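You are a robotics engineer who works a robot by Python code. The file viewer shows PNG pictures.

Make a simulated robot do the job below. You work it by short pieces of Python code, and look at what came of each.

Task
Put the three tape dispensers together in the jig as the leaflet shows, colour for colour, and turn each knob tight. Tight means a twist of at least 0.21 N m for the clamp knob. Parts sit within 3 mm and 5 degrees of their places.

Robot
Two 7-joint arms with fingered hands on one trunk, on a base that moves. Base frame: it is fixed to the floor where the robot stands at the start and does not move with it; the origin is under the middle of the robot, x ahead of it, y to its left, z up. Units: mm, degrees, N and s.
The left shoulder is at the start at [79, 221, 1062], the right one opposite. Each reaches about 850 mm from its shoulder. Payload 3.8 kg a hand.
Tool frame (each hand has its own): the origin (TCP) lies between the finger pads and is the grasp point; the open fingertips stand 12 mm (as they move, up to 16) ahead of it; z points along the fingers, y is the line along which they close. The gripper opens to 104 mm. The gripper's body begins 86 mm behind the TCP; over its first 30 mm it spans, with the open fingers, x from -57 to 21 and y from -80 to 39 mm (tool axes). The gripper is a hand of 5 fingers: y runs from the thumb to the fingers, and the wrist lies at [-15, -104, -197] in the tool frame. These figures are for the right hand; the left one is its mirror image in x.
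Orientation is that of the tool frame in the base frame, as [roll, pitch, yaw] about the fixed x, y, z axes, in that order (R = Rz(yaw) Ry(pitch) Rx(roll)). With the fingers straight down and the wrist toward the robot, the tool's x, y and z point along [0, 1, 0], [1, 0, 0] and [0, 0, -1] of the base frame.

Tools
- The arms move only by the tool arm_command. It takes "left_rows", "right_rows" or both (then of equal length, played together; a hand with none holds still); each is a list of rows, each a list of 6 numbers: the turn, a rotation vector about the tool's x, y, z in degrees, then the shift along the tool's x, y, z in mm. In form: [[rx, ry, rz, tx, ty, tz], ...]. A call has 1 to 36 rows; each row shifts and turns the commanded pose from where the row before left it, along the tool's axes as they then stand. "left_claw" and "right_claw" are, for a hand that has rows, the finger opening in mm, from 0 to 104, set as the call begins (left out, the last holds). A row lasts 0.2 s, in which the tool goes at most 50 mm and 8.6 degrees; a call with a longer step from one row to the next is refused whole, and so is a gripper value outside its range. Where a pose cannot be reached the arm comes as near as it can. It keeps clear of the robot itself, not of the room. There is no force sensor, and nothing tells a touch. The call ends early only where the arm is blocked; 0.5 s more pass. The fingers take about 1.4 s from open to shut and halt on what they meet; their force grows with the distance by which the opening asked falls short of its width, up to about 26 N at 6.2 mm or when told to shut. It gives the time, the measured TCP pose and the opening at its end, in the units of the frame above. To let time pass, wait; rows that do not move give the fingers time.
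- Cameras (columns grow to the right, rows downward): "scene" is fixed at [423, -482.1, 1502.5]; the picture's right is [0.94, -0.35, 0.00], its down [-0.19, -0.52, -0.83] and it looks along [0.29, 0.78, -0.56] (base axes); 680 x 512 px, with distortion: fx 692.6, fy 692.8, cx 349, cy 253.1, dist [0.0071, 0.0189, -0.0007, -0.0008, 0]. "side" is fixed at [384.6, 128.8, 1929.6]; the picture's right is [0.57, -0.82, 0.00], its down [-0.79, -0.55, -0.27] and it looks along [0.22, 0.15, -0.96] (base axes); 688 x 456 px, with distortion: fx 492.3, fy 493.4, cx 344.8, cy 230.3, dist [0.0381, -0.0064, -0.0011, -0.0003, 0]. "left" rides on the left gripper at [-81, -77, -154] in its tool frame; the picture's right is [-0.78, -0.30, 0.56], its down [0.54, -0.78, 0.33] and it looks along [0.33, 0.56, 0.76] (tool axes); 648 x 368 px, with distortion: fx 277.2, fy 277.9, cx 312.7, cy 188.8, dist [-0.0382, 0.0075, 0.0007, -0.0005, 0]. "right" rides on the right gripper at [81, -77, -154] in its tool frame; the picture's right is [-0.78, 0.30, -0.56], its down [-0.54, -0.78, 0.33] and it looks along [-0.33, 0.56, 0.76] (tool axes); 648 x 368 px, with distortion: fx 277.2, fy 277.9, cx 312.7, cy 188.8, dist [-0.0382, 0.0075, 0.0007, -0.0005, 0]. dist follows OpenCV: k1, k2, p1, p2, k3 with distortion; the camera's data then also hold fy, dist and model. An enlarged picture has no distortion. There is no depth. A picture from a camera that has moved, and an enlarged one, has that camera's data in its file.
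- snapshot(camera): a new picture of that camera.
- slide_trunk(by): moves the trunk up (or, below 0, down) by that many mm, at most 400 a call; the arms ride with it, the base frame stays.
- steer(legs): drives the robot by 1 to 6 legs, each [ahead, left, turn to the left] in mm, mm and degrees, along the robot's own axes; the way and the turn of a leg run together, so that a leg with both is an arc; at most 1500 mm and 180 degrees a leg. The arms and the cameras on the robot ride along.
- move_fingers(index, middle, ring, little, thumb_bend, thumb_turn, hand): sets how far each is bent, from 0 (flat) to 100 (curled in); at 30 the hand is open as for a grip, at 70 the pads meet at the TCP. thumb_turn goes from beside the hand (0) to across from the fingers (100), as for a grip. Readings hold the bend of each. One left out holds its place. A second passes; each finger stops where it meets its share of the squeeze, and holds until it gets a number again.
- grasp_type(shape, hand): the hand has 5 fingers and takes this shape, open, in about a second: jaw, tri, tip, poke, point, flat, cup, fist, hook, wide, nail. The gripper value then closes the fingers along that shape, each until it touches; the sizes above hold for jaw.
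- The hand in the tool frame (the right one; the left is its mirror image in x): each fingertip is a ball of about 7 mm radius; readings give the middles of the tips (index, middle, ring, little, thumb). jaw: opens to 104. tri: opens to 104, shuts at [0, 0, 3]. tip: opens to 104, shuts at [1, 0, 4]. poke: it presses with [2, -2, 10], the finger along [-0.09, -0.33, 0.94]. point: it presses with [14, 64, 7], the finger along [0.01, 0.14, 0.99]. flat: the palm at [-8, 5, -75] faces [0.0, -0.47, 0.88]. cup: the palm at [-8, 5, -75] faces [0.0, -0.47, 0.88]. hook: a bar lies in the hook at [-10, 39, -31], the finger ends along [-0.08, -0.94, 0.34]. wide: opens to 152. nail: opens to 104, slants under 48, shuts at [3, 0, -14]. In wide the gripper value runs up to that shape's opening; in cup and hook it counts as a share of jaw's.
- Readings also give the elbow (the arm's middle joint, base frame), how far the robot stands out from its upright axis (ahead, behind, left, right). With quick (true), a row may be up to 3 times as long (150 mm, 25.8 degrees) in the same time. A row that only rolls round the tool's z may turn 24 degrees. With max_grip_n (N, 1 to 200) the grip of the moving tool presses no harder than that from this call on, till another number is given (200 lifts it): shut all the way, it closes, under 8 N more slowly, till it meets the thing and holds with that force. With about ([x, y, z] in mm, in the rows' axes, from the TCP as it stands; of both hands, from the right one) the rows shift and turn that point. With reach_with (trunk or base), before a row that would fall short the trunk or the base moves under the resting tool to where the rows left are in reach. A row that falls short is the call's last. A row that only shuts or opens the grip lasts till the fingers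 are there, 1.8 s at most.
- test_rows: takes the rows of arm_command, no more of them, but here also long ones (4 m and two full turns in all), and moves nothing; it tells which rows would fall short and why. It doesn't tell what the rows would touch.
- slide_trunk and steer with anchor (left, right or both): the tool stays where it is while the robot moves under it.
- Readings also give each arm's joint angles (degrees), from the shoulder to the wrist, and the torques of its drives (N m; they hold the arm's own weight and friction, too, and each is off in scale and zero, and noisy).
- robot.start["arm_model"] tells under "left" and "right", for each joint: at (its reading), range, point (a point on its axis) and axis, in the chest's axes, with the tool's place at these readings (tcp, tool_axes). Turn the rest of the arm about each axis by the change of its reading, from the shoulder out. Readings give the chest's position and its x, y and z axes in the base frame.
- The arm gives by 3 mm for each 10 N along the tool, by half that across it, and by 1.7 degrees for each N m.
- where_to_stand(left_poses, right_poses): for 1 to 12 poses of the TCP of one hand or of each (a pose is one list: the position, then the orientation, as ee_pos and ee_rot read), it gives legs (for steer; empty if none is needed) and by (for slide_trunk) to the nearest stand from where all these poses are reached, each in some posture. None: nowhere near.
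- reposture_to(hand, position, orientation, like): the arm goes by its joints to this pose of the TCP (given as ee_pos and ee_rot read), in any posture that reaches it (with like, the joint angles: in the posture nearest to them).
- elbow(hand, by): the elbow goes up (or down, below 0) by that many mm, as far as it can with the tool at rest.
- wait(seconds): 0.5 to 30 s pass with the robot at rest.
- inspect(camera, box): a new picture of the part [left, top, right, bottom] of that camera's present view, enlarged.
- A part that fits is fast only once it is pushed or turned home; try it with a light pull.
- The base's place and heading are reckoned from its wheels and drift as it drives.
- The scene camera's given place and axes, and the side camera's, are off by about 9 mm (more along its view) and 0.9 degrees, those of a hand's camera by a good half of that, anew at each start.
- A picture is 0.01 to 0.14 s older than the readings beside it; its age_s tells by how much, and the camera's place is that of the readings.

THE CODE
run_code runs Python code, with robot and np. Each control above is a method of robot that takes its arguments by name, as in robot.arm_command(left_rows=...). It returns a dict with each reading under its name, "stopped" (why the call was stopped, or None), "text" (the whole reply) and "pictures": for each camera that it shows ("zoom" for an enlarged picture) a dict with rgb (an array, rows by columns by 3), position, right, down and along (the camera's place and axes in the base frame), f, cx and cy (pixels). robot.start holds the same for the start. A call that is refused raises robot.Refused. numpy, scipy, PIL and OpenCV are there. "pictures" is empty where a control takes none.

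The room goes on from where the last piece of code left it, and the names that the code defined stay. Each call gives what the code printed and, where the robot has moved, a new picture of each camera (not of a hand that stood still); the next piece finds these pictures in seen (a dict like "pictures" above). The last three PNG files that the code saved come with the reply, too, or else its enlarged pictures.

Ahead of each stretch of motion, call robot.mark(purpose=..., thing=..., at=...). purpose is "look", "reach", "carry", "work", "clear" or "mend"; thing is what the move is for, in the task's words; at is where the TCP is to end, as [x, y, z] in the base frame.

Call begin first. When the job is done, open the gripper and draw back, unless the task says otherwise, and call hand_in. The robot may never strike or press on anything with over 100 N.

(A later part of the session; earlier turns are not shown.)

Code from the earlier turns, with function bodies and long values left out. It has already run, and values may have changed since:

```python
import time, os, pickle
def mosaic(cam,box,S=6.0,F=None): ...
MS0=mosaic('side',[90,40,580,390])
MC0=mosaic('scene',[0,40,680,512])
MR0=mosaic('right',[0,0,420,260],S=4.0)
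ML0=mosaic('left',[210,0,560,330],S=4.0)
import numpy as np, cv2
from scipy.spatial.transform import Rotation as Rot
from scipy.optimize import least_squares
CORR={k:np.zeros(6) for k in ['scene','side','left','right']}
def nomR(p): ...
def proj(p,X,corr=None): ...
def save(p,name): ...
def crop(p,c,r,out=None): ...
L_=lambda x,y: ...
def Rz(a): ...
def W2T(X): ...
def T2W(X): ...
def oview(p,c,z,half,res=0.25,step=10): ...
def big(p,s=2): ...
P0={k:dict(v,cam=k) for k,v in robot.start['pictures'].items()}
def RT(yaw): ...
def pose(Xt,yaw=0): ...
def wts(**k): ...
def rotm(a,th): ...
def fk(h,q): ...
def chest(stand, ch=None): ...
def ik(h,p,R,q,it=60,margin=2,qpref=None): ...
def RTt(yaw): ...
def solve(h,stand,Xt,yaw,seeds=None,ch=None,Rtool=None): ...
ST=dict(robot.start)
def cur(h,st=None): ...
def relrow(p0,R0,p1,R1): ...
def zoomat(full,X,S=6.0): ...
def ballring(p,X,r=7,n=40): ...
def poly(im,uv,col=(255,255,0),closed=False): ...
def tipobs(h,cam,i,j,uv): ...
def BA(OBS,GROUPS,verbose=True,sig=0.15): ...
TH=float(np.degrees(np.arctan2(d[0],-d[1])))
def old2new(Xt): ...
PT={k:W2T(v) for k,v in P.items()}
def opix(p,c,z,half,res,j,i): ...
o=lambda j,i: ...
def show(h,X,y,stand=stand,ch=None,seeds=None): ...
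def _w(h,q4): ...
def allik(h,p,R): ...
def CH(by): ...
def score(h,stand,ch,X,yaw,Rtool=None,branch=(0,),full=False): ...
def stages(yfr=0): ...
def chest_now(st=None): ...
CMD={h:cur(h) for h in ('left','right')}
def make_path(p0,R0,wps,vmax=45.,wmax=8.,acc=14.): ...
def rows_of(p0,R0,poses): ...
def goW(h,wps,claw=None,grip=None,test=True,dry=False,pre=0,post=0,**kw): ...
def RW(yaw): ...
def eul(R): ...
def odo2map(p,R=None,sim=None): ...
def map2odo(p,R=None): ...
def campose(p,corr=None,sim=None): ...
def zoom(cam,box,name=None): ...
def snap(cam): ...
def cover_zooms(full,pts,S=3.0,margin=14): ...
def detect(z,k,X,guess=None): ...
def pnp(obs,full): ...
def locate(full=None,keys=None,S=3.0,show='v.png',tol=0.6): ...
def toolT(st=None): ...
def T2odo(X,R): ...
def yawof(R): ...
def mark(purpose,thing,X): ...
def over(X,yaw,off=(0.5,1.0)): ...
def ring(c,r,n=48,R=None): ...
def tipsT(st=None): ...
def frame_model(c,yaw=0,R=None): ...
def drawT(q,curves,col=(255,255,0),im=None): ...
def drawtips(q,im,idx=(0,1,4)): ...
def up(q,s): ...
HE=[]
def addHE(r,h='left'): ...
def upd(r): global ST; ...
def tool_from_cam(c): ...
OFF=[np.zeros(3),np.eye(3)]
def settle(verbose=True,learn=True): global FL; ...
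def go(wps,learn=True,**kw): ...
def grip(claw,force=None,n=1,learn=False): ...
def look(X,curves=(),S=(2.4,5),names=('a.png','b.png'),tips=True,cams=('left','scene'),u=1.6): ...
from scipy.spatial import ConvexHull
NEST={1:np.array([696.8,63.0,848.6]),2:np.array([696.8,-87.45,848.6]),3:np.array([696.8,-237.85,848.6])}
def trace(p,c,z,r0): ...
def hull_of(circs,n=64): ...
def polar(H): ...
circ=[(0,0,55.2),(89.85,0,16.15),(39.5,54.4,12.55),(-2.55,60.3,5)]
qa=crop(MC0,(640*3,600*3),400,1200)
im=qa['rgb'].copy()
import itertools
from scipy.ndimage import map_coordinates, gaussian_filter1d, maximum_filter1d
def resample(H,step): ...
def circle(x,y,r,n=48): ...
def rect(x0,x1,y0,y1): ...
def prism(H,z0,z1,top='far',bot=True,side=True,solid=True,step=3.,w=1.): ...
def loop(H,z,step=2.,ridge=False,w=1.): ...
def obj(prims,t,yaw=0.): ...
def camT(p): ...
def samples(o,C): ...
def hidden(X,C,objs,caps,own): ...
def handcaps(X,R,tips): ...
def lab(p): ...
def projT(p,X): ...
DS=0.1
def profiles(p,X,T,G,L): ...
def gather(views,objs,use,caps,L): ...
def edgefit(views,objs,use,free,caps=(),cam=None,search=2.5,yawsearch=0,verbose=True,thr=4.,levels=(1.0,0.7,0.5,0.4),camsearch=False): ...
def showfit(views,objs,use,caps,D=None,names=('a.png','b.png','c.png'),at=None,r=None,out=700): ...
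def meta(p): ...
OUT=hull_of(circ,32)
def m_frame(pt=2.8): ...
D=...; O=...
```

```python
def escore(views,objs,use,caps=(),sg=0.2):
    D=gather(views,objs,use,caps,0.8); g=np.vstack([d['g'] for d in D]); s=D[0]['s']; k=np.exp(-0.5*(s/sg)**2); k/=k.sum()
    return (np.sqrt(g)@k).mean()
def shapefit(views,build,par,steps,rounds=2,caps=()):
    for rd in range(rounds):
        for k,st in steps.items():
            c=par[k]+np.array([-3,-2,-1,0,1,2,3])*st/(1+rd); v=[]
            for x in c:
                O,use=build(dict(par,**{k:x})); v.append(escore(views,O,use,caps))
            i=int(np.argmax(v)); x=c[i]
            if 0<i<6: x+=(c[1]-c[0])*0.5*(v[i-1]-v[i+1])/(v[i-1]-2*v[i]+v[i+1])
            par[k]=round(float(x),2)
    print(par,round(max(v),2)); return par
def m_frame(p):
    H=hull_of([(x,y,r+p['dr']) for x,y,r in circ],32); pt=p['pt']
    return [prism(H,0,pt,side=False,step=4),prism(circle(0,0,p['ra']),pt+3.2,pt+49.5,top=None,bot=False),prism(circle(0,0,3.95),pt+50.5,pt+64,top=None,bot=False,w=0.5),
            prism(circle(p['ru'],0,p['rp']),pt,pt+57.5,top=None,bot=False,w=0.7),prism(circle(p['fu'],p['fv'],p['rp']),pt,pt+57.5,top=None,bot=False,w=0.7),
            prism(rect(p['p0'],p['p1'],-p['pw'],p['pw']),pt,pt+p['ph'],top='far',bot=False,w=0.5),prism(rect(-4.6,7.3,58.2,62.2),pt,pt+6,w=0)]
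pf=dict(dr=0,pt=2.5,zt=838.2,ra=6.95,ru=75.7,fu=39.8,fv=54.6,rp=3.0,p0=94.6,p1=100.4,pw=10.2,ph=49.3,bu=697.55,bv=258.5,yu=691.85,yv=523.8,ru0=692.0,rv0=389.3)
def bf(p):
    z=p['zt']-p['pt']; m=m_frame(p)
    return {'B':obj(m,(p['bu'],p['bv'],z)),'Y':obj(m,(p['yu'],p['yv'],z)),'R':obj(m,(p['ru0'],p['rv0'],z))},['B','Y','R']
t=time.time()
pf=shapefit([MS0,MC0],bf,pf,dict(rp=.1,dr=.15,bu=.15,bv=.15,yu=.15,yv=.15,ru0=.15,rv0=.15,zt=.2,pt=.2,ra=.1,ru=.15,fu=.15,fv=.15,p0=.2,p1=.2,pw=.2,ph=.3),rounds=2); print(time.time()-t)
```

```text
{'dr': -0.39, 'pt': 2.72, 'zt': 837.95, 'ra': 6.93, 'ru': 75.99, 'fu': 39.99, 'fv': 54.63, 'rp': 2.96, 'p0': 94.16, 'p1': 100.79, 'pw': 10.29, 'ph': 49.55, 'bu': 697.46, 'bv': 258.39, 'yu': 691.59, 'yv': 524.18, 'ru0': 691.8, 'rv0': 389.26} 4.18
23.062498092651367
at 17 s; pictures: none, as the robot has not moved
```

```python
ZT=835.9
def m_roll(p): return [prism(circle(0,0,p['ro']),0,p['h'],top='all',step=4),loop(circle(0,0,p['ri']),p['h'],step=4)]
pro=dict(ro=49.6,ri=38.0,h=47.2,zt=883.0,u1=972.65,v1=522.67,u2=972.7,v2=387.6,u3=960.8,v3=253.2)
pro=shapefit([MS0,MC0],lambda p:({str(i):obj(m_roll(p),(p['u%d'%i],p['v%d'%i],p['zt']-p['h'])) for i in (1,2,3)},['1','2','3']),pro,dict(ro=.2,ri=.2,zt=.3,u1=.2,v1=.2,u2=.2,v2=.2,u3=.2,v3=.2,h=.4))
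def m_hub(p): return [prism(circle(0,0,p['ro']),0,p['h'],top='all',step=4),loop(circle(0,0,p['ri']),p['h'],step=4),loop(circle(0,0,p['rt']),p['h']),loop(circle(0,0,p['rb']),p['h']),loop(rect(13,32,-p['sw'],p['sw']),p['h'],w=0.6),loop(rect(-32,-13,-p['sw'],p['sw']),p['h'],w=0.6)]
ph=dict(ro=36.8,ri=33.3,rt=11.8,rb=7.6,sw=1.5,h=46.7,zt=882.6)
ph=shapefit([MS0,MC0,ML0],lambda p:({k:obj(m_hub(p),(PT[k][0],PT[k][1],p['zt']-p['h'])) for k in ('hub1','hub2','hub3')},['hub1','hub2','hub3']),ph,dict(ro=.2,ri=.25,rt=.15,rb=.15,sw=.15,h=.4,zt=.15))
def m_roller(p): return [prism(circle(0,0,p['ro'],24),0,p['h'],top='all',step=1.5),loop(circle(0,0,p['rb']),p['h'],step=1.5)]
prl=dict(ro=9,rb=3.6,h=51,zt=886.9)
prl=shapefit([MS0,MC0,ML0,MR0],lambda p:({k:obj(m_roller(p),(PT[k][0],PT[k][1],p['zt']-p['h'])) for k in ('rol1','rol2','rol3')},['rol1','rol2','rol3']),prl,dict(ro=.1,rb=.1,h=.4,zt=.15))
def m_flap(p): return [prism(circle(0,0,p['ro'],24),0,p['h'],top='far',step=1.5),loop(circle(0,0,p['rb']),p['h'],step=1.5),prism(rect(-p['L'],-7,-p['w'],p['w']),0,p['h'],top='far',step=2)]
pfl=dict(ro=7.9,rb=3.6,h=51,zt=886.8,L=45,w=2.3)
pfl=shapefit([MS0,MC0,ML0,MR0],lambda p:({k:obj(m_flap(p),(PT[k][0],PT[k][1],p['zt']-p['h'])) for k in ('flap1','flap2','flap3')},['flap1','flap2','flap3']),pfl,dict(ro=.1,rb=.1,L=.3,w=.1,h=.4,zt=.15))
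def m_cover(p):
    H=hull_of([(0,0,p['r0']),(pf['ru'],0,p['r1']),(pf['fu'],pf['fv'],p['r1'])],32)
    return [prism(H,0,p['h'],side=False,step=3),loop(circle(0,0,p['b0']),p['h'],step=1.2),loop(circle(pf['ru'],0,p['b1']),p['h'],step=1.2),loop(circle(pf['fu'],pf['fv'],p['b1']),p['h'],step=1.2),prism(rect(p['x0'],p['x1'],p['y0'],p['y1']),p['h'],p['h']+p['rh'],step=2,w=0.5)]
pc=dict(r0=21.8,r1=10.8,h=3.5,b0=4.6,b1=3.6,x0=27,x1=55,y0=13,y1=21,rh=10,zt=845.53)
# cover on the tray: its x runs along +v, its y along -u
pc=shapefit([MS0,MC0],lambda p:({k:obj(m_cover(p),(PT['c'+k+'A'][0],PT['c'+k+'A'][1],p['zt']-p['h']),90) for k in 'ybr'},list('ybr')),pc,dict(r0=.2,r1=.2,h=.3,b0=.1,b1=.1,x0=.5,x1=.5,y0=.4,y1=.4,rh=.5),rounds=3)
def m_knob(p): return [prism(circle(0,0,p['ro'],10),p['b'],p['b']+p['h'],top='all',step=1.5),loop(circle(0,0,p['rb']),p['b']+p['h'],step=1.2)]
pk=dict(ro=15.9,rb=4.7,h=11,b=4.5,zt=851.45,y1=0,y2=-6,y3=0)
pk=shapefit([MS0,MC0,ML0,MR0],lambda p:({k:obj(m_knob(p),(PT[k][0],PT[k][1],p['zt']-p['h']-p['b']),p['y'+k[-1]]) for k in ('knob1','knob2','knob3')},['knob1','knob2','knob3']),pk,dict(ro=.15,rb=.1,h=.5,y1=2,y2=2,y3=2),rounds=3)
```

```text
{'ro': 49.64, 'ri': 37.63, 'h': 46.9, 'zt': 882.98, 'u1': 972.89, 'v1': 523.43, 'u2': 972.92, 'v2': 388.39, 'u3': 961.23, 'v3': 254.1} 2.92
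{'ro': 37.24, 'ri': 33.45, 'rt': 12.07, 'rb': 7.54, 'sw': 0.83, 'h': 45.7, 'zt': 882.18} 3.79
{'ro': 8.93, 'rb': 3.67, 'h': 51.67, 'zt': 887.0} 4.37
{'ro': 7.99, 'rb': 3.45, 'h': 50.88, 'zt': 886.75, 'L': 44.87, 'w': 2.31} 5.08
{'r0': 22.07, 'r1': 11.21, 'h': 2.73, 'b0': 4.42, 'b1': 3.56, 'x0': 28.37, 'x1': 54.38, 'y0': 12.9, 'y1': 19.77, 'rh': 9.36, 'zt': 845.53} 4.98
{'ro': 15.97, 'rb': 4.62, 'h': 10.55, 'b': 4.5, 'zt': 851.45, 'y1': -0.82, 'y2': -6.79, 'y3': -0.47} 3.68
at 17 s; pictures: none, as the robot has not moved
```

```python
pf['pt']=2.8; pf['dr']=-0.35; ph['h']=46.7; ph['zt']=882.4; ph['sw']=1.3; ph['ro']=37.1; pro['h']=47.4; prl['h']=51.4; pfl['h']=51.3; pc['h']=2.9
ZJ=850.35
for n in (1,2,3):
    th,r=trace(MS0,NEST[n],850.55,polar(hull_of(circ))); ok=np.isfinite(r); pts=np.c_[r*np.cos(th),r*np.sin(th)][ok]; H=hull_of(circ)
    def res(x):
        q=(pts-x[:2])@Rz(x[2])[:2,:2]; return np.linalg.norm(q,axis=1)-polar(H)(np.arctan2(q[:,1],q[:,0]))
    s=least_squares(res,[0,0,0],loss='soft_l1',f_scale=0.1); NEST[n]=NEST[n]+[s.x[0],s.x[1],0]; NEST[n][2]=ZJ; print(n,NEST[n],s.x[2])
PT['peg32']=PT['peg22']+(PT['peg30']-PT['peg20'])
def m_jig(p):
    L=[prism(rect(p['u0'],p['u1'],p['v0'],p['v1']),p['zb'],ZJ,top='far',bot=False,side=False,step=6,w=0.6)]
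    for n in (1,2,3): L.append(loop(hull_of(circ,32)+NEST[n][:2],850.55,step=4,ridge=True))
    for k in PT:
        if k[:3]=='peg': L.append(prism(circle(PT[k][0],PT[k][1],p['rp'],16),ZJ,ZJ+5.2,top=None,bot=True,side=False,step=2,w=0.7))
    return L
pj=dict(u0=627.5,u1=816,v0=-313,v1=147,zb=832,rp=3.9)
pj=shapefit([MS0,MC0,MR0,ML0],lambda p:({'jig':obj(m_jig(p),(0,0,0))},['jig']),pj,dict(u1=.5,v0=.7,v1=.5,u0=.5,rp=.1))
def m_rail(p): return [prism(rect(p['u0'],p['u1'],p['v0'],p['v1']),p['z0'],p['z1'],top='far',bot=False,side=False,step=6,w=0.6)]
pr1=shapefit([MS0,MC0,MR0,ML0],lambda p:({'r':obj(m_rail(p),(0,0,0))},['r']),dict(u0=630.5,u1=1030,v0=184.3,v1=189.3,z0=835.5,z1=841.5),dict(v1=.3,z1=.3))
OBJ={'jig':obj(m_jig(pj),(0,0,0))}
ZT=835.3
for k,(u,v) in dict(frameB=(pf['bu'],pf['bv']),frameY=(pf['yu'],pf['yv']),frameR=(pf['ru0'],pf['rv0'])).items(): OBJ[k]=obj(m_frame(pf),(u,v,ZT))
for k,i in dict(rollBrown=1,rollRed=2,rollTan=3).items(): OBJ[k]=obj(m_roll(pro),(pro['u%d'%i],pro['v%d'%i],pro['zt']-pro['h']))
for i in '123':
    OBJ['hub'+i]=obj(m_hub(ph),(*PT['hub'+i][:2],ph['zt']-ph['h'])); OBJ['rol'+i]=obj(m_roller(prl),(*PT['rol'+i][:2],prl['zt']-prl['h']))
    OBJ['flap'+i]=obj(m_flap(pfl),(*PT['flap'+i][:2],pfl['zt']-pfl['h'])); OBJ['knob'+i]=obj(m_knob(pk),(*PT['knob'+i][:2],pk['zt']-pk['h']-pk['b']),pk['y'+i])
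for k in 'ybr':
    d=PT['c'+k+'B']-PT['c'+k+'A']; OBJ['cover'+k.upper()]=obj(m_cover(pc),(*PT['c'+k+'A'][:2],pc['zt']-pc['h']),np.degrees(np.arctan2(d[1],d[0])))
def handmos(S=2.4,box=(130,0,648,368)):
    m=mosaic('left',list(box),S=S); m['ep']=1; return m
def caps_now():
    X,R=toolT(); return handcaps(X,R,ST['left_fingertips'])
CAMSIG=[0.15,0.15,0.15,1.0,1.0,1.0]
def measure(held,sig=(1.5,1.5,2,2,2,1.5),search=2.5,yawsearch=0,r=80,Ss=4.5,side=True,dz=25,hand=True,extra={},show=True,at=None,out=600):
    global VW,DD
    X=OBJ[held]['t']+OBJ[held]['R']@np.array([0,0,dz]) if at is None else np.array(at,float)
    VW=([handmos()] if hand else [])+[zoomat(P0['scene'],T2W(X),Ss)]+([zoomat(P0['side'],T2W(X),6)] if side else [])
    caps=caps_now()
    if hand:
        st=[k for k in OBJ if k!=held and k not in extra]
        edgefit(VW[:1],OBJ,st,{},caps,cam=CAMSIG,search=2.0)
    DD=edgefit(VW,OBJ,list(OBJ),dict({held:sig},**extra),caps,cam=[0.1,0.1,0.1,.6,.6,.6] if hand else None,search=search,yawsearch=yawsearch)
    if show: showfit(VW,OBJ,None,caps,DD,at=X,r=r,out=out)
t=time.time()
measure('frameB',sig=(0.3,0.3,2,2,2,0.3),at=(715,268,860),Ss=4); print(time.time()-t)
```

```text
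1 [696.65  62.97 850.35] -0.21426310806317256
2 [696.66 -87.44 850.35] -0.1639048874805124
3 [ 696.54 -237.99  850.35] -0.03824890706789269
{'u0': 626.38, 'u1': 815.08, 'v0': -312.67, 'v1': 146.92, 'zb': 832, 'rp': 4.04} 3.58
{'u0': 630.5, 'u1': 1030, 'v0': 184.3, 'v1': 189.01, 'z0': 835.5, 'z1': 842.14} 4.4
fit: inliers 342 of 518 rms 0.22; 
   cam [ 0.06 -0.16 -0.08 -1.19 -1.57 -0.67] sd [0.06 0.05 0.03 0.19 0.3  0.33]
fit: inliers 1410 of 1783 rms 0.18; left/frameB 137 of 163; scene/frameB 219 of 240; side/frameB 112 of 149
   frameB t [695.06 258.97 835.81] yaw -0.48 lean [0.33 0.4 ] moved [-0.4   0.33 -0.48 -2.4   0.58  0.51] sd [0.12 0.11 0.09 0.09 0.14 0.15]
   cam [ 0.06 -0.03 -0.04 -0.91  0.18  0.01] sd [0.05 0.04 0.03 0.14 0.23 0.22]
8.934781074523926
at 17 s; pictures: a.png
```

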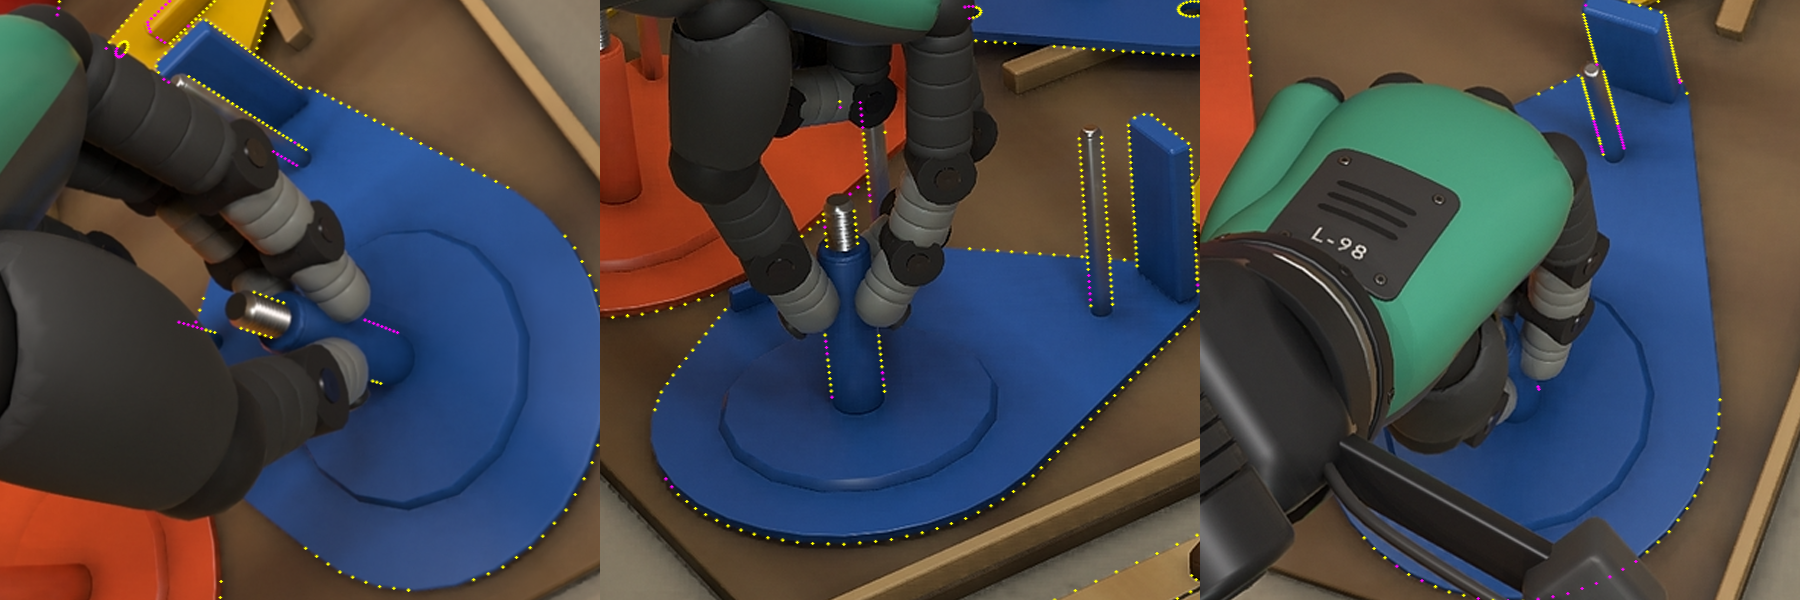

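```python
HEt=np.mean([a for a,b in HE[:2]],0); HER=Rot.from_matrix([b for a,b in HE[:2]]).mean().as_matrix()
def tool_from_cam(c):
    R=nomR(c)@HER.T; return np.array(c['position'])-R@HEt,R
def vistool(p):
    # tool pose in the table frame from a located hand picture
    R,t=campose(p); d=CORR['left']; Rn=R@Rot.from_rotvec(np.radians(d[:3])).as_matrix().T; tn=t-Rn@d[3:]
    Rt=Rn@HER.T; return W2T(tn-Rt@HEt),Rz(TH).T@Rt
OFFLOG=[]
def adopt(p,learn=True):
    X,R=vistool(p); po,Ro=T2odo(X,R); ST['left_ee_pos']=list(po); ST['left_ee_rot']=eul(Ro)
    d=po-CMD['left'][0]; dR=Ro@CMD['left'][1].T
    if learn: OFF[0]=d; OFF[1]=dR
    OFFLOG.append((X,yawof(R),d,np.degrees(Rot.from_matrix(dR).as_rotvec()),p['own'].copy()))
    print('vision tool',X,'yaw %.2f'%yawof(R),'tilt',R[:2,2]*57.3,'off',d,OFFLOG[-1][3])
def cmdT():
    p,R=odo2map(CMD['left'][0]+OFF[0],OFF[1]@CMD['left'][1]); return W2T(p),Rz(TH).T@R
HOLD={}
def hold(name):
    X,R=toolT(); o=OBJ[name]; HOLD.clear(); HOLD.update(name=name,t=R.T@(o['t']-X),R=R.T@o['R']); print('in hand',HOLD['t'])
def settle(verbose=True):
    global FL
    FL=snap('left'); p,R=tool_from_cam(FL); raw=cur('left')
    X,Rt=cmdT(); Xc,Rc=odo2map(p,R)
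    if verbose: print('   expected tool',X,'yaw %.2f'%yawof(Rt),'| camera data - exp',W2T(Xc)-X,'reading - exp',W2T(odo2map(raw[0]))-X)
    po,Ro=T2odo(X,Rt); ST['left_ee_pos']=list(po); ST['left_ee_rot']=eul(Ro)
    if HOLD: o=OBJ[HOLD['name']]; o['t']=X+Rt@HOLD['t']; o['R']=Rt@HOLD['R']
def go(wps,**kw):
    W=[]
    for w in wps:
        X,o=w[0],w[1]; R=RTt(o) if np.ndim(o)==0 else o
        p,R=T2odo(X,R); W.append((p-OFF[0],OFF[1].T@R,w[2] if len(w)>2 else 0,w[3] if len(w)>3 else None))
    r=goW('left',W,**kw)
    if r is not None:
        print('   elbowT',np.round(W2T(odo2map(r['left_elbow'])))); settle()
    return r
def grip(claw,force=None,n=1):
    a=dict(left_rows=[[0.]*6]*n,left_claw=float(claw))
    if force: a['max_grip_n']=float(force)
    r=upd(robot.arm_command(**a)); print('gap',r['left_finger_gap'],'tips',r['left_fingertips'][:2],r['left_fingertips'][4],'t',r['time_s']); settle()
    return r
def partto(X,yaw=0.,blend=0,v=None):
    # waypoint that puts the held part's origin at X, upright
    R=Rz(yaw)@HOLD['R'].T; return (np.array(X,float)-R@HOLD['t'],R,blend,v)
def upby(dz,blend=0,v=None):
    X,R=cmdT(); return (X+[0,0,dz],R,blend,v)
_measure=measure
def meas(name=None,learn=True,**kw):
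    nm=name or HOLD['name']; _measure(nm,**kw)
    if VW[0]['cam']=='left': adopt(VW[0],learn)
    if HOLD and HOLD['name']==nm: hold(nm)
adopt(VW[0]); hold('frameB')
n=NEST[2]; mark('carry','blue frame',n+[0,0,45])
go([upby(50,25,25),partto(n+[0,0,38],0,20),partto(n+[0,0,14],0,0,20)])
meas(at=n+[18,8,25],Ss=4,r=90,yawsearch=3,search=4,sig=(3,3,3,3,3,2))
```

```text
vision tool [693.46 257.77 880.21] yaw -4.99 tilt [0.31 0.34] off [-4.66 -1.85 -0.26] [ 0.21 -0.08 -0.3 ]
in hand [ 1.04  1.28 44.41]
rows 12 t 20.4 meas-cmd [-0.35 -0.37  1.23] [-0.35  0.18 -0.11] gap 0.0 q [21.5, 15.8, -38.2, 99.1, -6.0, -84.7, 55.8] elbow [354.4, 327.1, 1053.2]
   elbowT [ 437.  212. 1052.]
   expected tool [694.82 -88.95 908.73] yaw -4.51 | camera data - exp [1.74 0.79 0.53] reading - exp [4.55 0.2  1.49]
fit: inliers 193 of 209 rms 0.16; 
   cam [-0.14 -0.03 -0.   -0.8  -2.52  0.88] sd [0.09 0.09 0.06 0.31 0.4  0.35]
fit: inliers 538 of 1022 rms 0.16; left/frameB 42 of 189; scene/frameB 57 of 251; side/frameB 19 of 135
   frameB t [699.04 -91.47 864.73] yaw 1.76 lean [-0.45 -0.3 ] moved [ 0.3  -0.45  1.76  2.38 -4.04  0.38] sd [0.32 0.36 0.18 0.18 0.22 0.52]
   cam [ 0.03  0.    0.03 -0.11 -0.17  0.15] sd [0.07 0.07 0.04 0.24 0.28 0.23]
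vision tool [695.69 -91.09 910.19] yaw -4.34 tilt [0.33 0.23] off [-3.22 -3.65  1.2 ] [-0.37  0.06 -0.14]
in hand [-0.33  3.13 45.48]
at 20 s; pictures: scene, left, side, a.png
```

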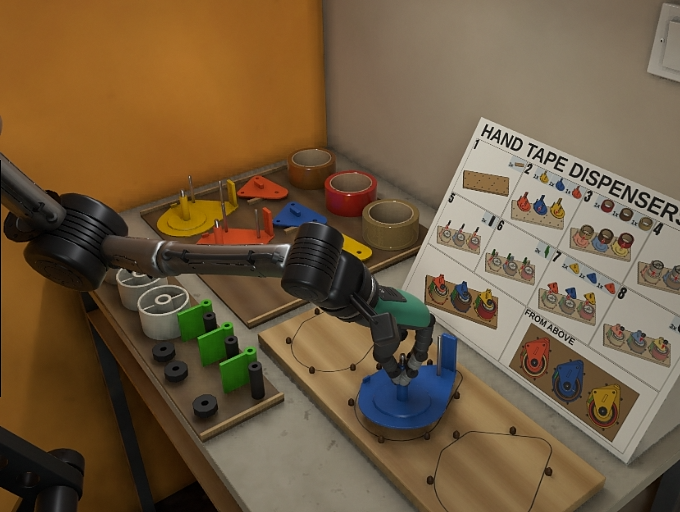

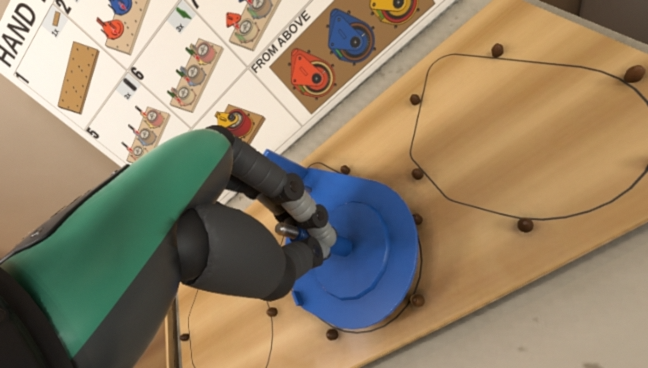

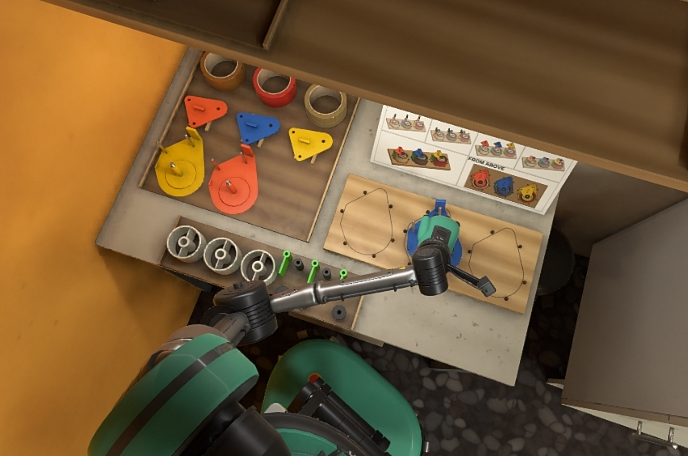

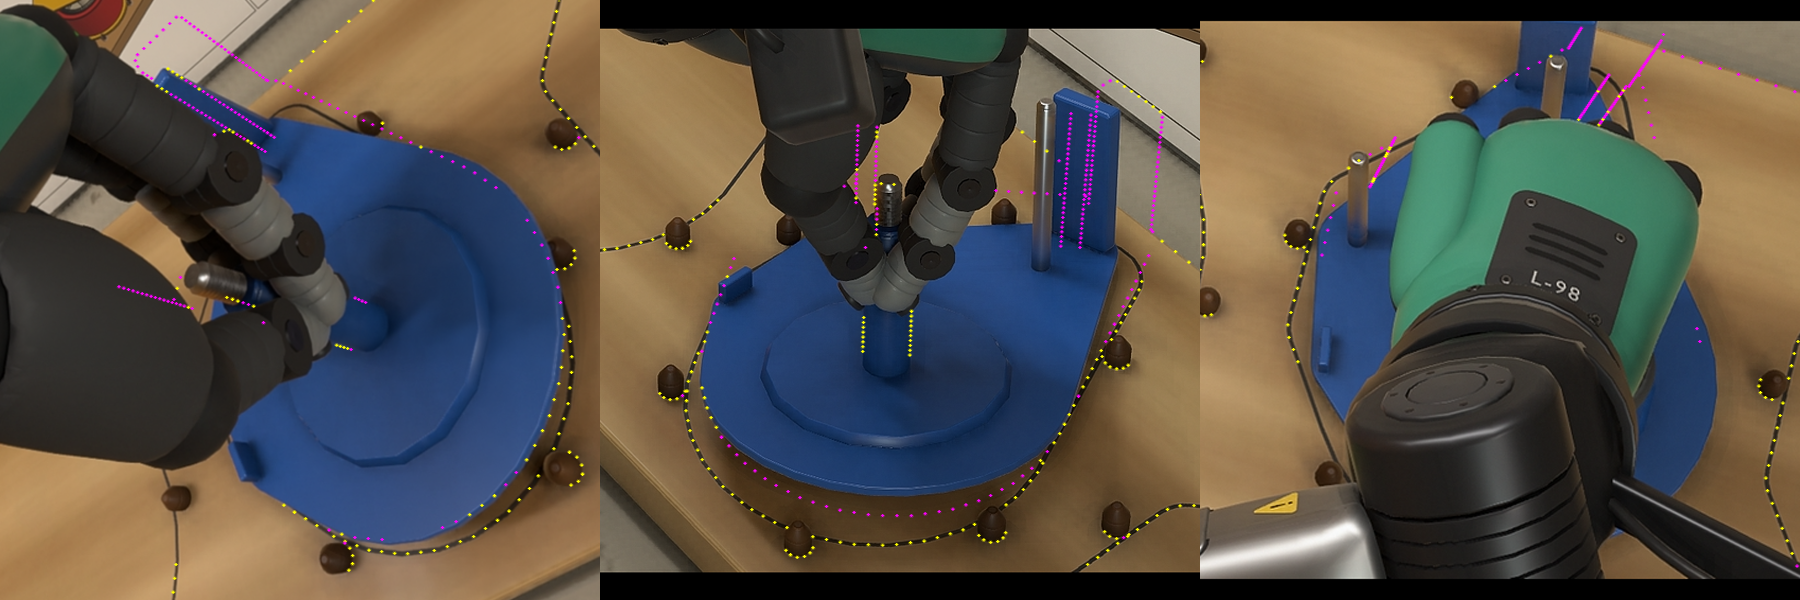

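```python
print(ST['left_fingertips'],ST['left_bend'])
def cropT(p,at,r,out):
    R,C=camT(p); c=(np.array(at)-C)@R; return crop({k:v for k,v in p.items() if k[0]!='_'},projT(p,np.array(at,float)),int(r*p['f']/c[2]),out)
def initpts(name,pts,sig=10):
    o=OBJ[name]
    def res(x):
        R=Rot.from_rotvec(np.radians(x[:3])).as_matrix()@o['R']
        return np.concatenate([projT(q,R@np.array(m,float)+o['t']+x[3:])-uv for q,uv,m in pts]+[x/sig])
    s=least_squares(res,np.zeros(6)); o['R']=Rot.from_rotvec(np.radians(s.x[:3])).as_matrix()@o['R']; o['t']=o['t']+s.x[3:]; print(s.x,s.fun[:-6])
at=NEST[2]+[18,8,25]; q=[cropT(p,at,90,600) for p in VW]
initpts('frameB',[(q[0],(197,276),(0,0,68.5)),(q[1],(289,179),(0,0,68.5)),(q[1],(445,101),(76,0,61.8)),(q[2],(356,62),(76,0,61.8)),(q[2],(158,158),(40,54.7,61.8)),(q[2],(158,240),(40,54.7,2.8)),(q[1],(440,265),(76,0,2.8))])
caps=caps_now(); DD=edgefit(VW,OBJ,list(OBJ),{'frameB':[2,2,2,2,2,2]},caps,cam=[0.1,0.1,0.1,.6,.6,.6],search=1.2); showfit(VW,OBJ,None,caps,DD,at=at,r=90,out=600)
adopt(VW[0]); hold('frameB')
```

```text
[[-9.8, -2.8, 0.9], [8.6, 12.9, 5.9], [25.0, -5.8, -65.9], [36.9, -5.2, -70.3], [-1.5, -6.8, 1.6]] [73.0, 64.0, 100.0, 100.0, 69.0, 100.0]
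[-8.81  7.18  9.31 -2.38 -3.87  0.66] [-2.07 -0.66 -0.26  2.1   0.51 -0.58  0.38 -0.17  0.08  1.47 -1.18 -0.45  0.58  0.73]
fit: inliers 822 of 889 rms 0.15; left/frameB 111 of 118; scene/frameB 174 of 174; side/frameB 80 of 109
   frameB t [696.32 -95.09 865.69] yaw 10.18 lean [6.25 9.05] moved [-0.16  0.19 -0.4  -0.34  0.26  0.3 ] sd [0.12 0.1  0.08 0.11 0.12 0.18]
   cam [ 0.01 -0.01  0.02 -0.05 -0.03  0.01] sd [0.06 0.06 0.04 0.23 0.26 0.21]
vision tool [695.62 -91.07 910.21] yaw -4.31 tilt [0.33 0.23] off [-3.28 -3.65  1.23] [-0.37  0.06 -0.11]
in hand [-4.15  0.75 44.51]
at 20 s; pictures: a.png
```

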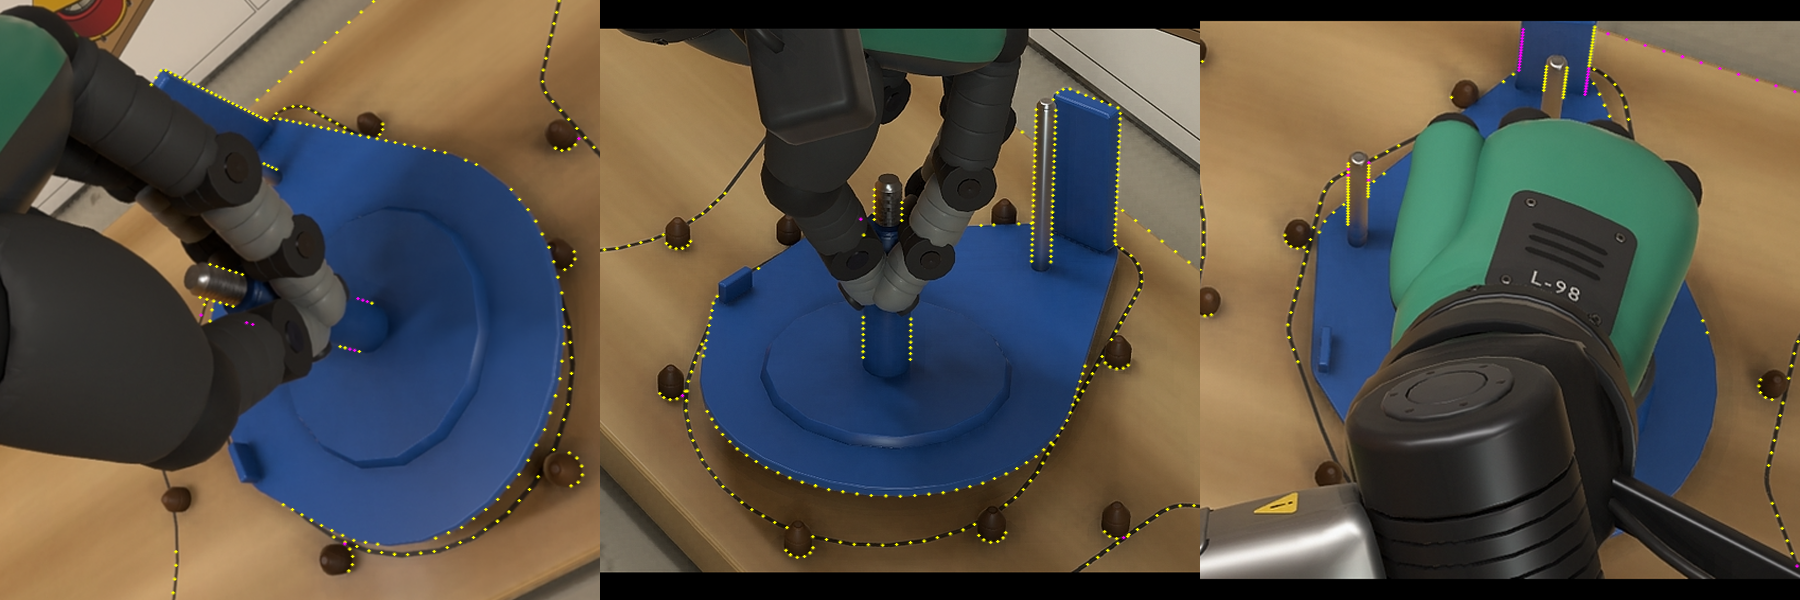

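```python
def leanR(lu,lv,yaw=0): return Rot.from_rotvec(np.radians([-lv,lu,0])).as_matrix()@Rz(yaw)
def parttoR(X,Rp,blend=0,v=None):
    R=Rp@HOLD['R'].T; return (np.array(X,float)-R@HOLD['t'],R,blend,v)
n=NEST[2]
go([parttoR(n+[-0.5,-0.8,9.0],leanR(3,4.5),0,18)])
print(ST['left_fingertips'])
meas(at=n+[18,8,20],Ss=4,r=90,yawsearch=3,search=3,sig=(3,3,3,3,3,2))
```

```text
rows 5 t 21.7 meas-cmd [ 1.04  0.55 -0.84] [-0.34  0.14 -0.35] gap 0.0 q [20.3, 20.4, -41.3, 101.7, -5.6, -78.5, 49.2] elbow [348.5, 353.2, 1050.4]
   elbowT [ 439.  239. 1049.]
   expected tool [692.43 -86.71 903.88] yaw -15.10 | camera data - exp [ 1.25  2.64 -1.8 ] reading - exp [ 5.34  2.81 -2.06]
[[-10.6, -2.1, 1.6], [9.0, 11.7, 5.4], [25.0, -5.8, -65.9], [36.9, -5.2, -70.3], [-1.5, -6.8, 1.6]]
fit: inliers 216 of 226 rms 0.13; 
   cam [-0.05 -0.06 -0.03 -0.45 -1.91  1.54] sd [0.06 0.07 0.05 0.22 0.3  0.25]
fit: inliers 922 of 997 rms 0.15; left/frameB 105 of 114; scene/frameB 239 of 244; side/frameB 133 of 163
   frameB t [696.53 -87.8  858.92] yaw 2.15 lean [4.06 4.46] moved [ 0.15  1.25  2.25  0.36  0.43 -0.43] sd [0.12 0.12 0.08 0.09 0.11 0.16]
   cam [ 0.01  0.01  0.01  0.01 -0.01  0.06] sd [0.05 0.06 0.04 0.18 0.23 0.2 ]
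vision tool [693.4  -86.14 903.75] yaw -15.31 tilt [5.13 3.35] off [-2.52 -2.82  1.09] [-0.47  0.15 -0.33]
in hand [-4.37  0.26 44.75]
at 22 s; pictures: scene, left, side, a.png
```

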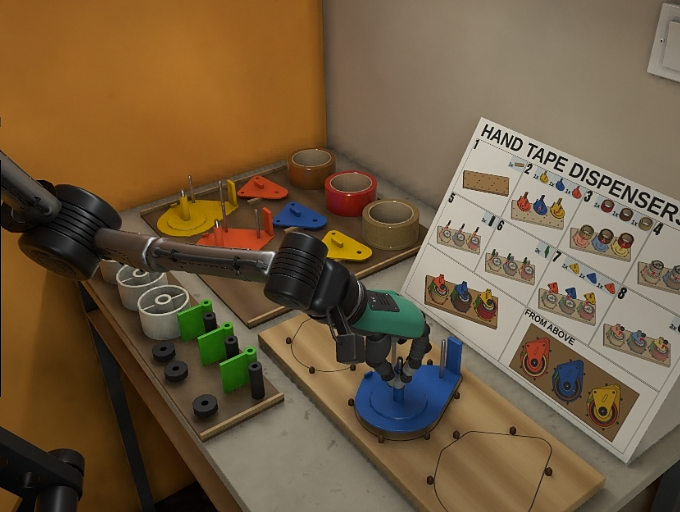

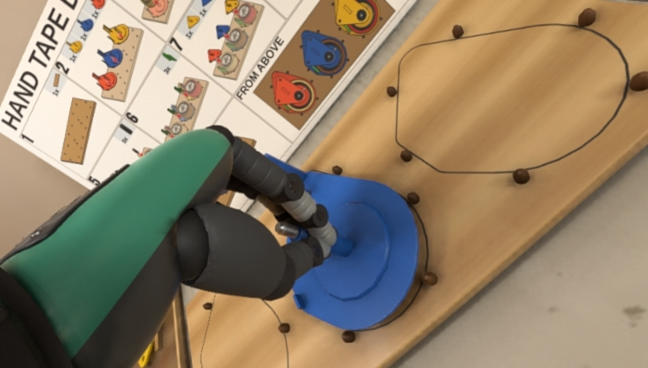

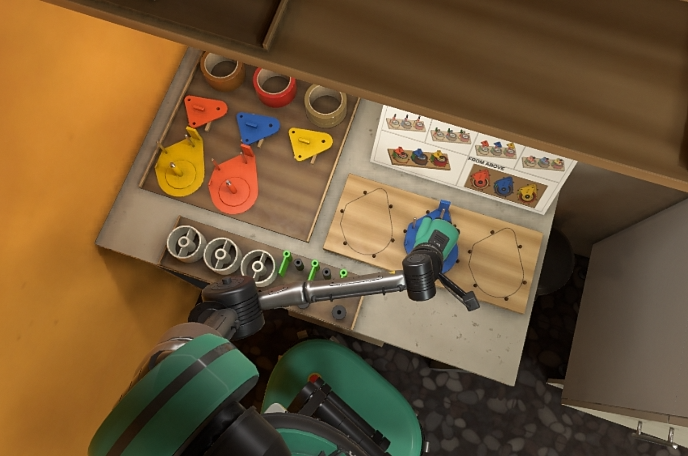

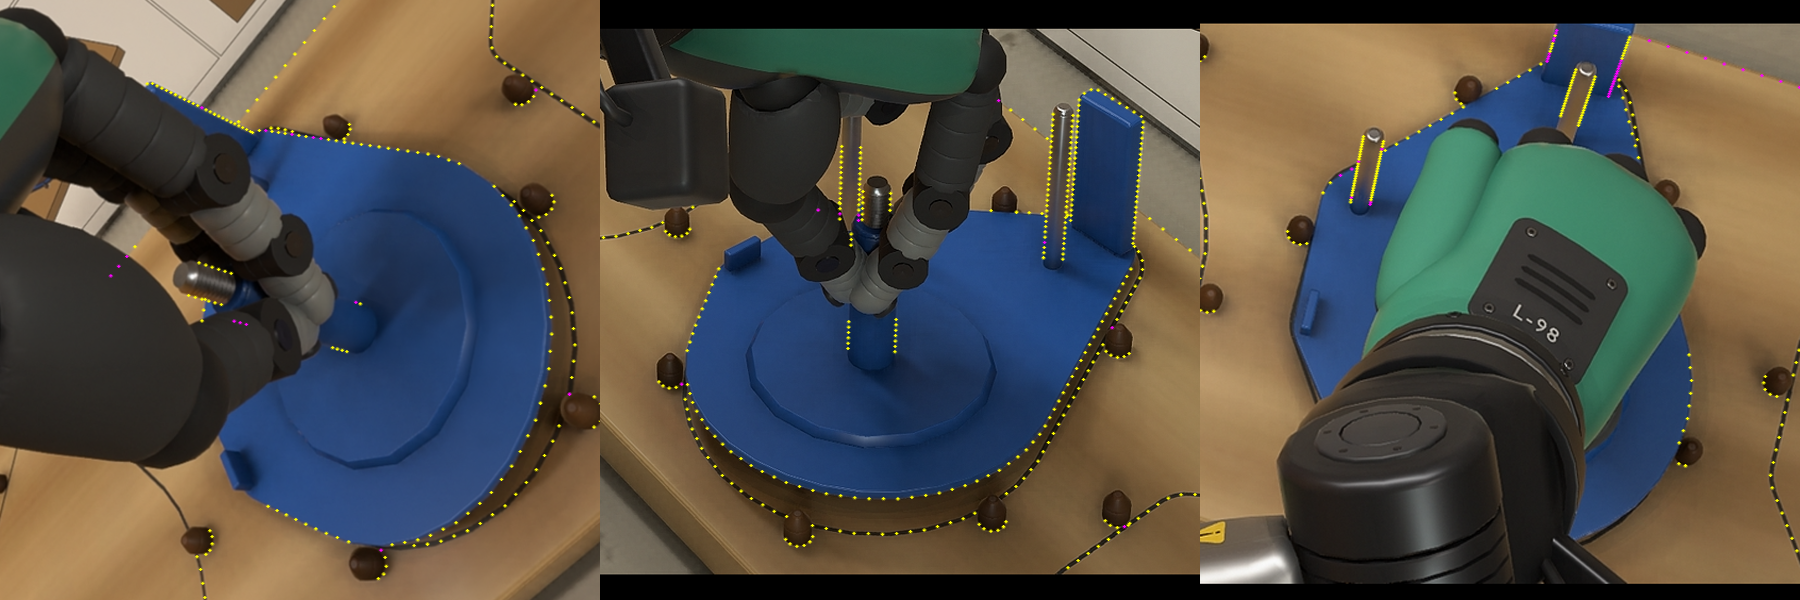

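```python
go([parttoR(n+[-0.3,-0.2,-0.3],leanR(0,0,-0.6),0,12)])
print(ST['left_fingertips'])
meas(at=n+[18,8,20],Ss=4,r=90,yawsearch=2,search=2,sig=(2,2,2,2,2,2))
```

```text
rows 4 t 23.0 meas-cmd [1.68 0.89 0.57] [-0.11 -0.05 -0.14] gap 0.0 q [20.7, 20.0, -45.5, 100.3, -11.5, -78.0, 48.6] elbow [348.4, 350.8, 1050.8]
   elbowT [ 438.  237. 1049.]
   expected tool [689.98 -89.13 894.53] yaw -18.74 | camera data - exp [ 1.57  2.25 -0.7 ] reading - exp [ 5.07  2.38 -0.52]
[[-10.6, -2.1, 1.6], [9.0, 11.7, 5.4], [25.0, -5.8, -65.9], [36.9, -5.2, -70.3], [-1.5, -6.8, 1.6]]
fit: inliers 170 of 182 rms 0.17; 
   cam [-0.02 -0.06 -0.03 -1.18 -1.6   0.83] sd [0.06 0.08 0.08 0.26 0.39 0.31]
fit: inliers 774 of 900 rms 0.16; left/frameB 70 of 104; scene/frameB 185 of 208; side/frameB 166 of 195
   frameB t [696.85 -87.   850.21] yaw 0.85 lean [ 0.04 -0.05] moved [0.05 0.04 1.45 0.49 0.64 0.16] sd [0.12 0.13 0.08 0.1  0.11 0.18]
   cam [ 0.01 -0.    0.04 -0.13 -0.12  0.05] sd [0.05 0.06 0.05 0.18 0.25 0.23]
vision tool [690.34 -88.62 894.83] yaw -18.64 tilt [9.66 7.53] off [-2.32 -2.22  1.38] [-0.21  0.06 -0.2 ]
in hand [-4.47  0.27 44.89]
at 23 s; pictures: scene, left, side, a.png
```

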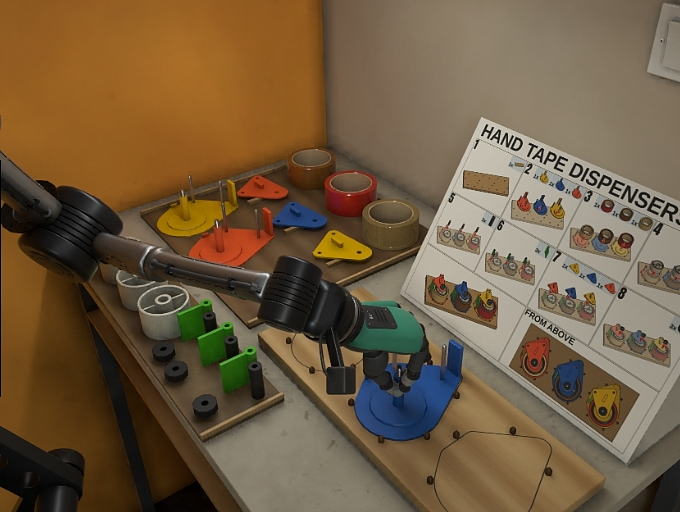

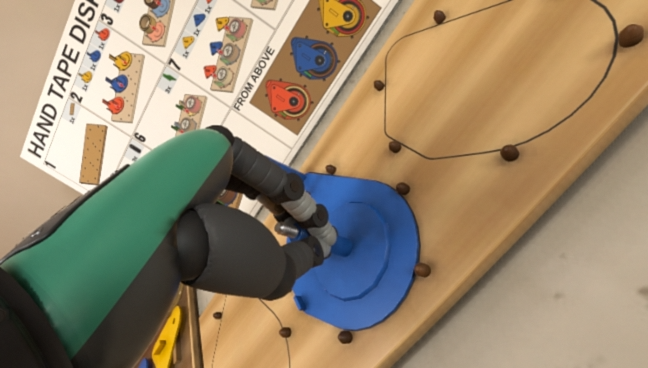

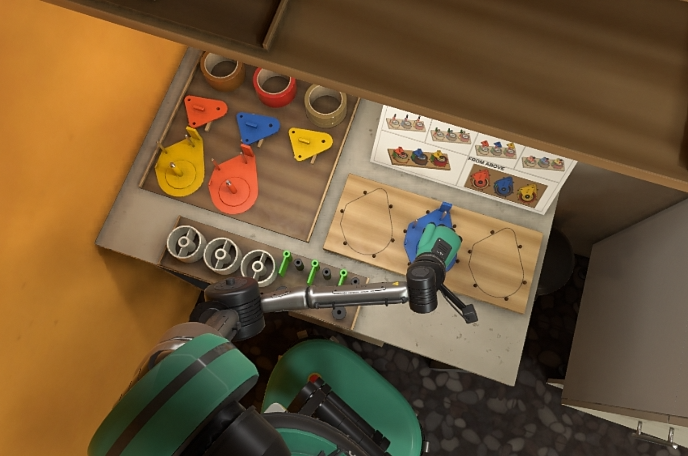

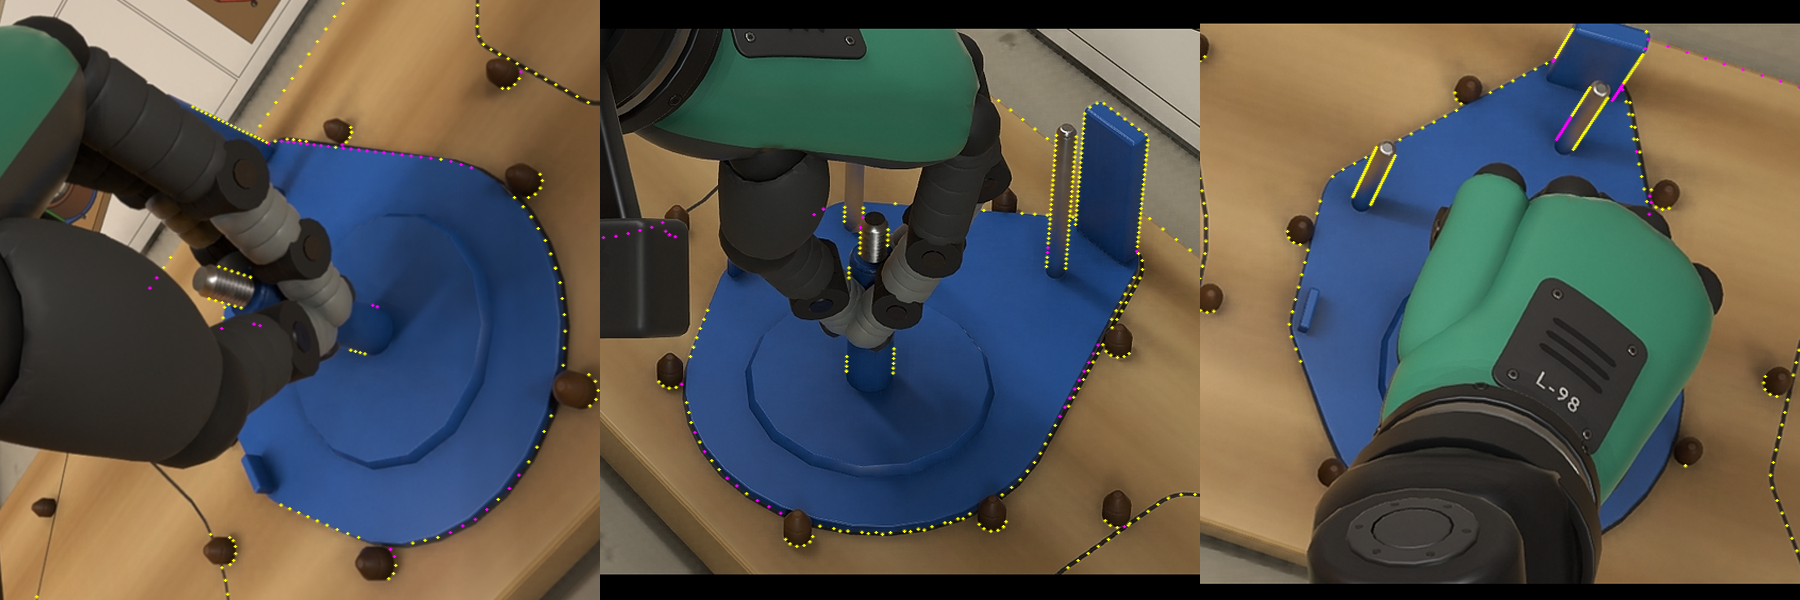

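```python
def release(claw,n=1):
    HOLD.clear(); return grip(claw,n=n)
def locate_hand(search=2.5,learn=True,show=None,r=90,extra={}):
    global VW,DD
    VW=[handmos()]; caps=caps_now()
    DD=edgefit(VW,OBJ,list(OBJ),extra,caps,cam=CAMSIG,search=search,camsearch=True); adopt(VW[0],learn)
    if show is not None: showfit(VW,OBJ,None,caps,DD,names=(show,))
def over(X,yaw,off=(-1.0,1.7)):
    R=RTt(yaw); return np.array(X,float)-R@np.array([off[0],off[1],0])
mark('clear','blue frame',cmdT()[0]+[0,0,50]); release(36)
sr=OBJ['frameR']['t']; mark('reach','red frame',(sr[0],sr[1],882))
go([upby(75,35),(over((sr[0],sr[1],975),10),10,45),(over((sr[0],sr[1],925),10),10)])
locate_hand()
VW=[zoomat(P0['scene'],T2W(NEST[2]+[18,8,20]),4),zoomat(P0['side'],T2W(NEST[2]+[18,8,20]),6)]
DD=edgefit(VW,OBJ,['frameB'],{'frameB':[1,1,1,1,1,1]},caps_now(),search=1)
```

```text
gap 36.2 tips [[-9.3, 24.8, 3.5], [7.5, 25.2, 3.7]] [-0.3, -26.1, 2.9] t 25.2
   expected tool [690.34 -88.62 894.83] yaw -18.64 | camera data - exp [ 2.46  2.75 -1.2 ] reading - exp [ 3.46  0.46 -1.61]
rows 16 t 28.8 meas-cmd [ 0.05  1.03 -0.2 ] [-0.03 -0.07 -0.11] gap 36.2 q [-44.2, 43.1, 37.7, 114.1, 36.4, -55.1, 30.9] elbow [121.5, 505.0, 1151.8]
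   elbowT [ 264.  449. 1150.]
   expected tool [689.95 389.95 925.  ] yaw 10.00 | camera data - exp [ 1.29  2.65 -1.6 ] reading - exp [ 3.19  2.45 -1.58]
fit: inliers 550 of 1071 rms 0.22; 
   cam [ 0.05 -0.14 -0.06 -2.45 -1.55  0.09] sd [0.05 0.04 0.04 0.22 0.34 0.26]
vision tool [689.25 391.1  923.71] yaw 10.02 tilt [0.32 0.18] off [-3.31 -1.32  0.09] [ 0.06 -0.19 -0.18]
fit: inliers 531 of 604 rms 0.15; scene/frameB 287 of 308; side/frameB 244 of 296
   frameB t [697.43 -86.92 850.56] yaw -0.23 lean [0.12 0.2 ] moved [-0.25  0.07 -1.07  0.58  0.08  0.35] sd [0.1  0.11 0.06 0.08 0.08 0.16]
at 29 s; pictures: scene, left, side, 230_zoom.png, 231_zoom.png, 232_zoom.png
```

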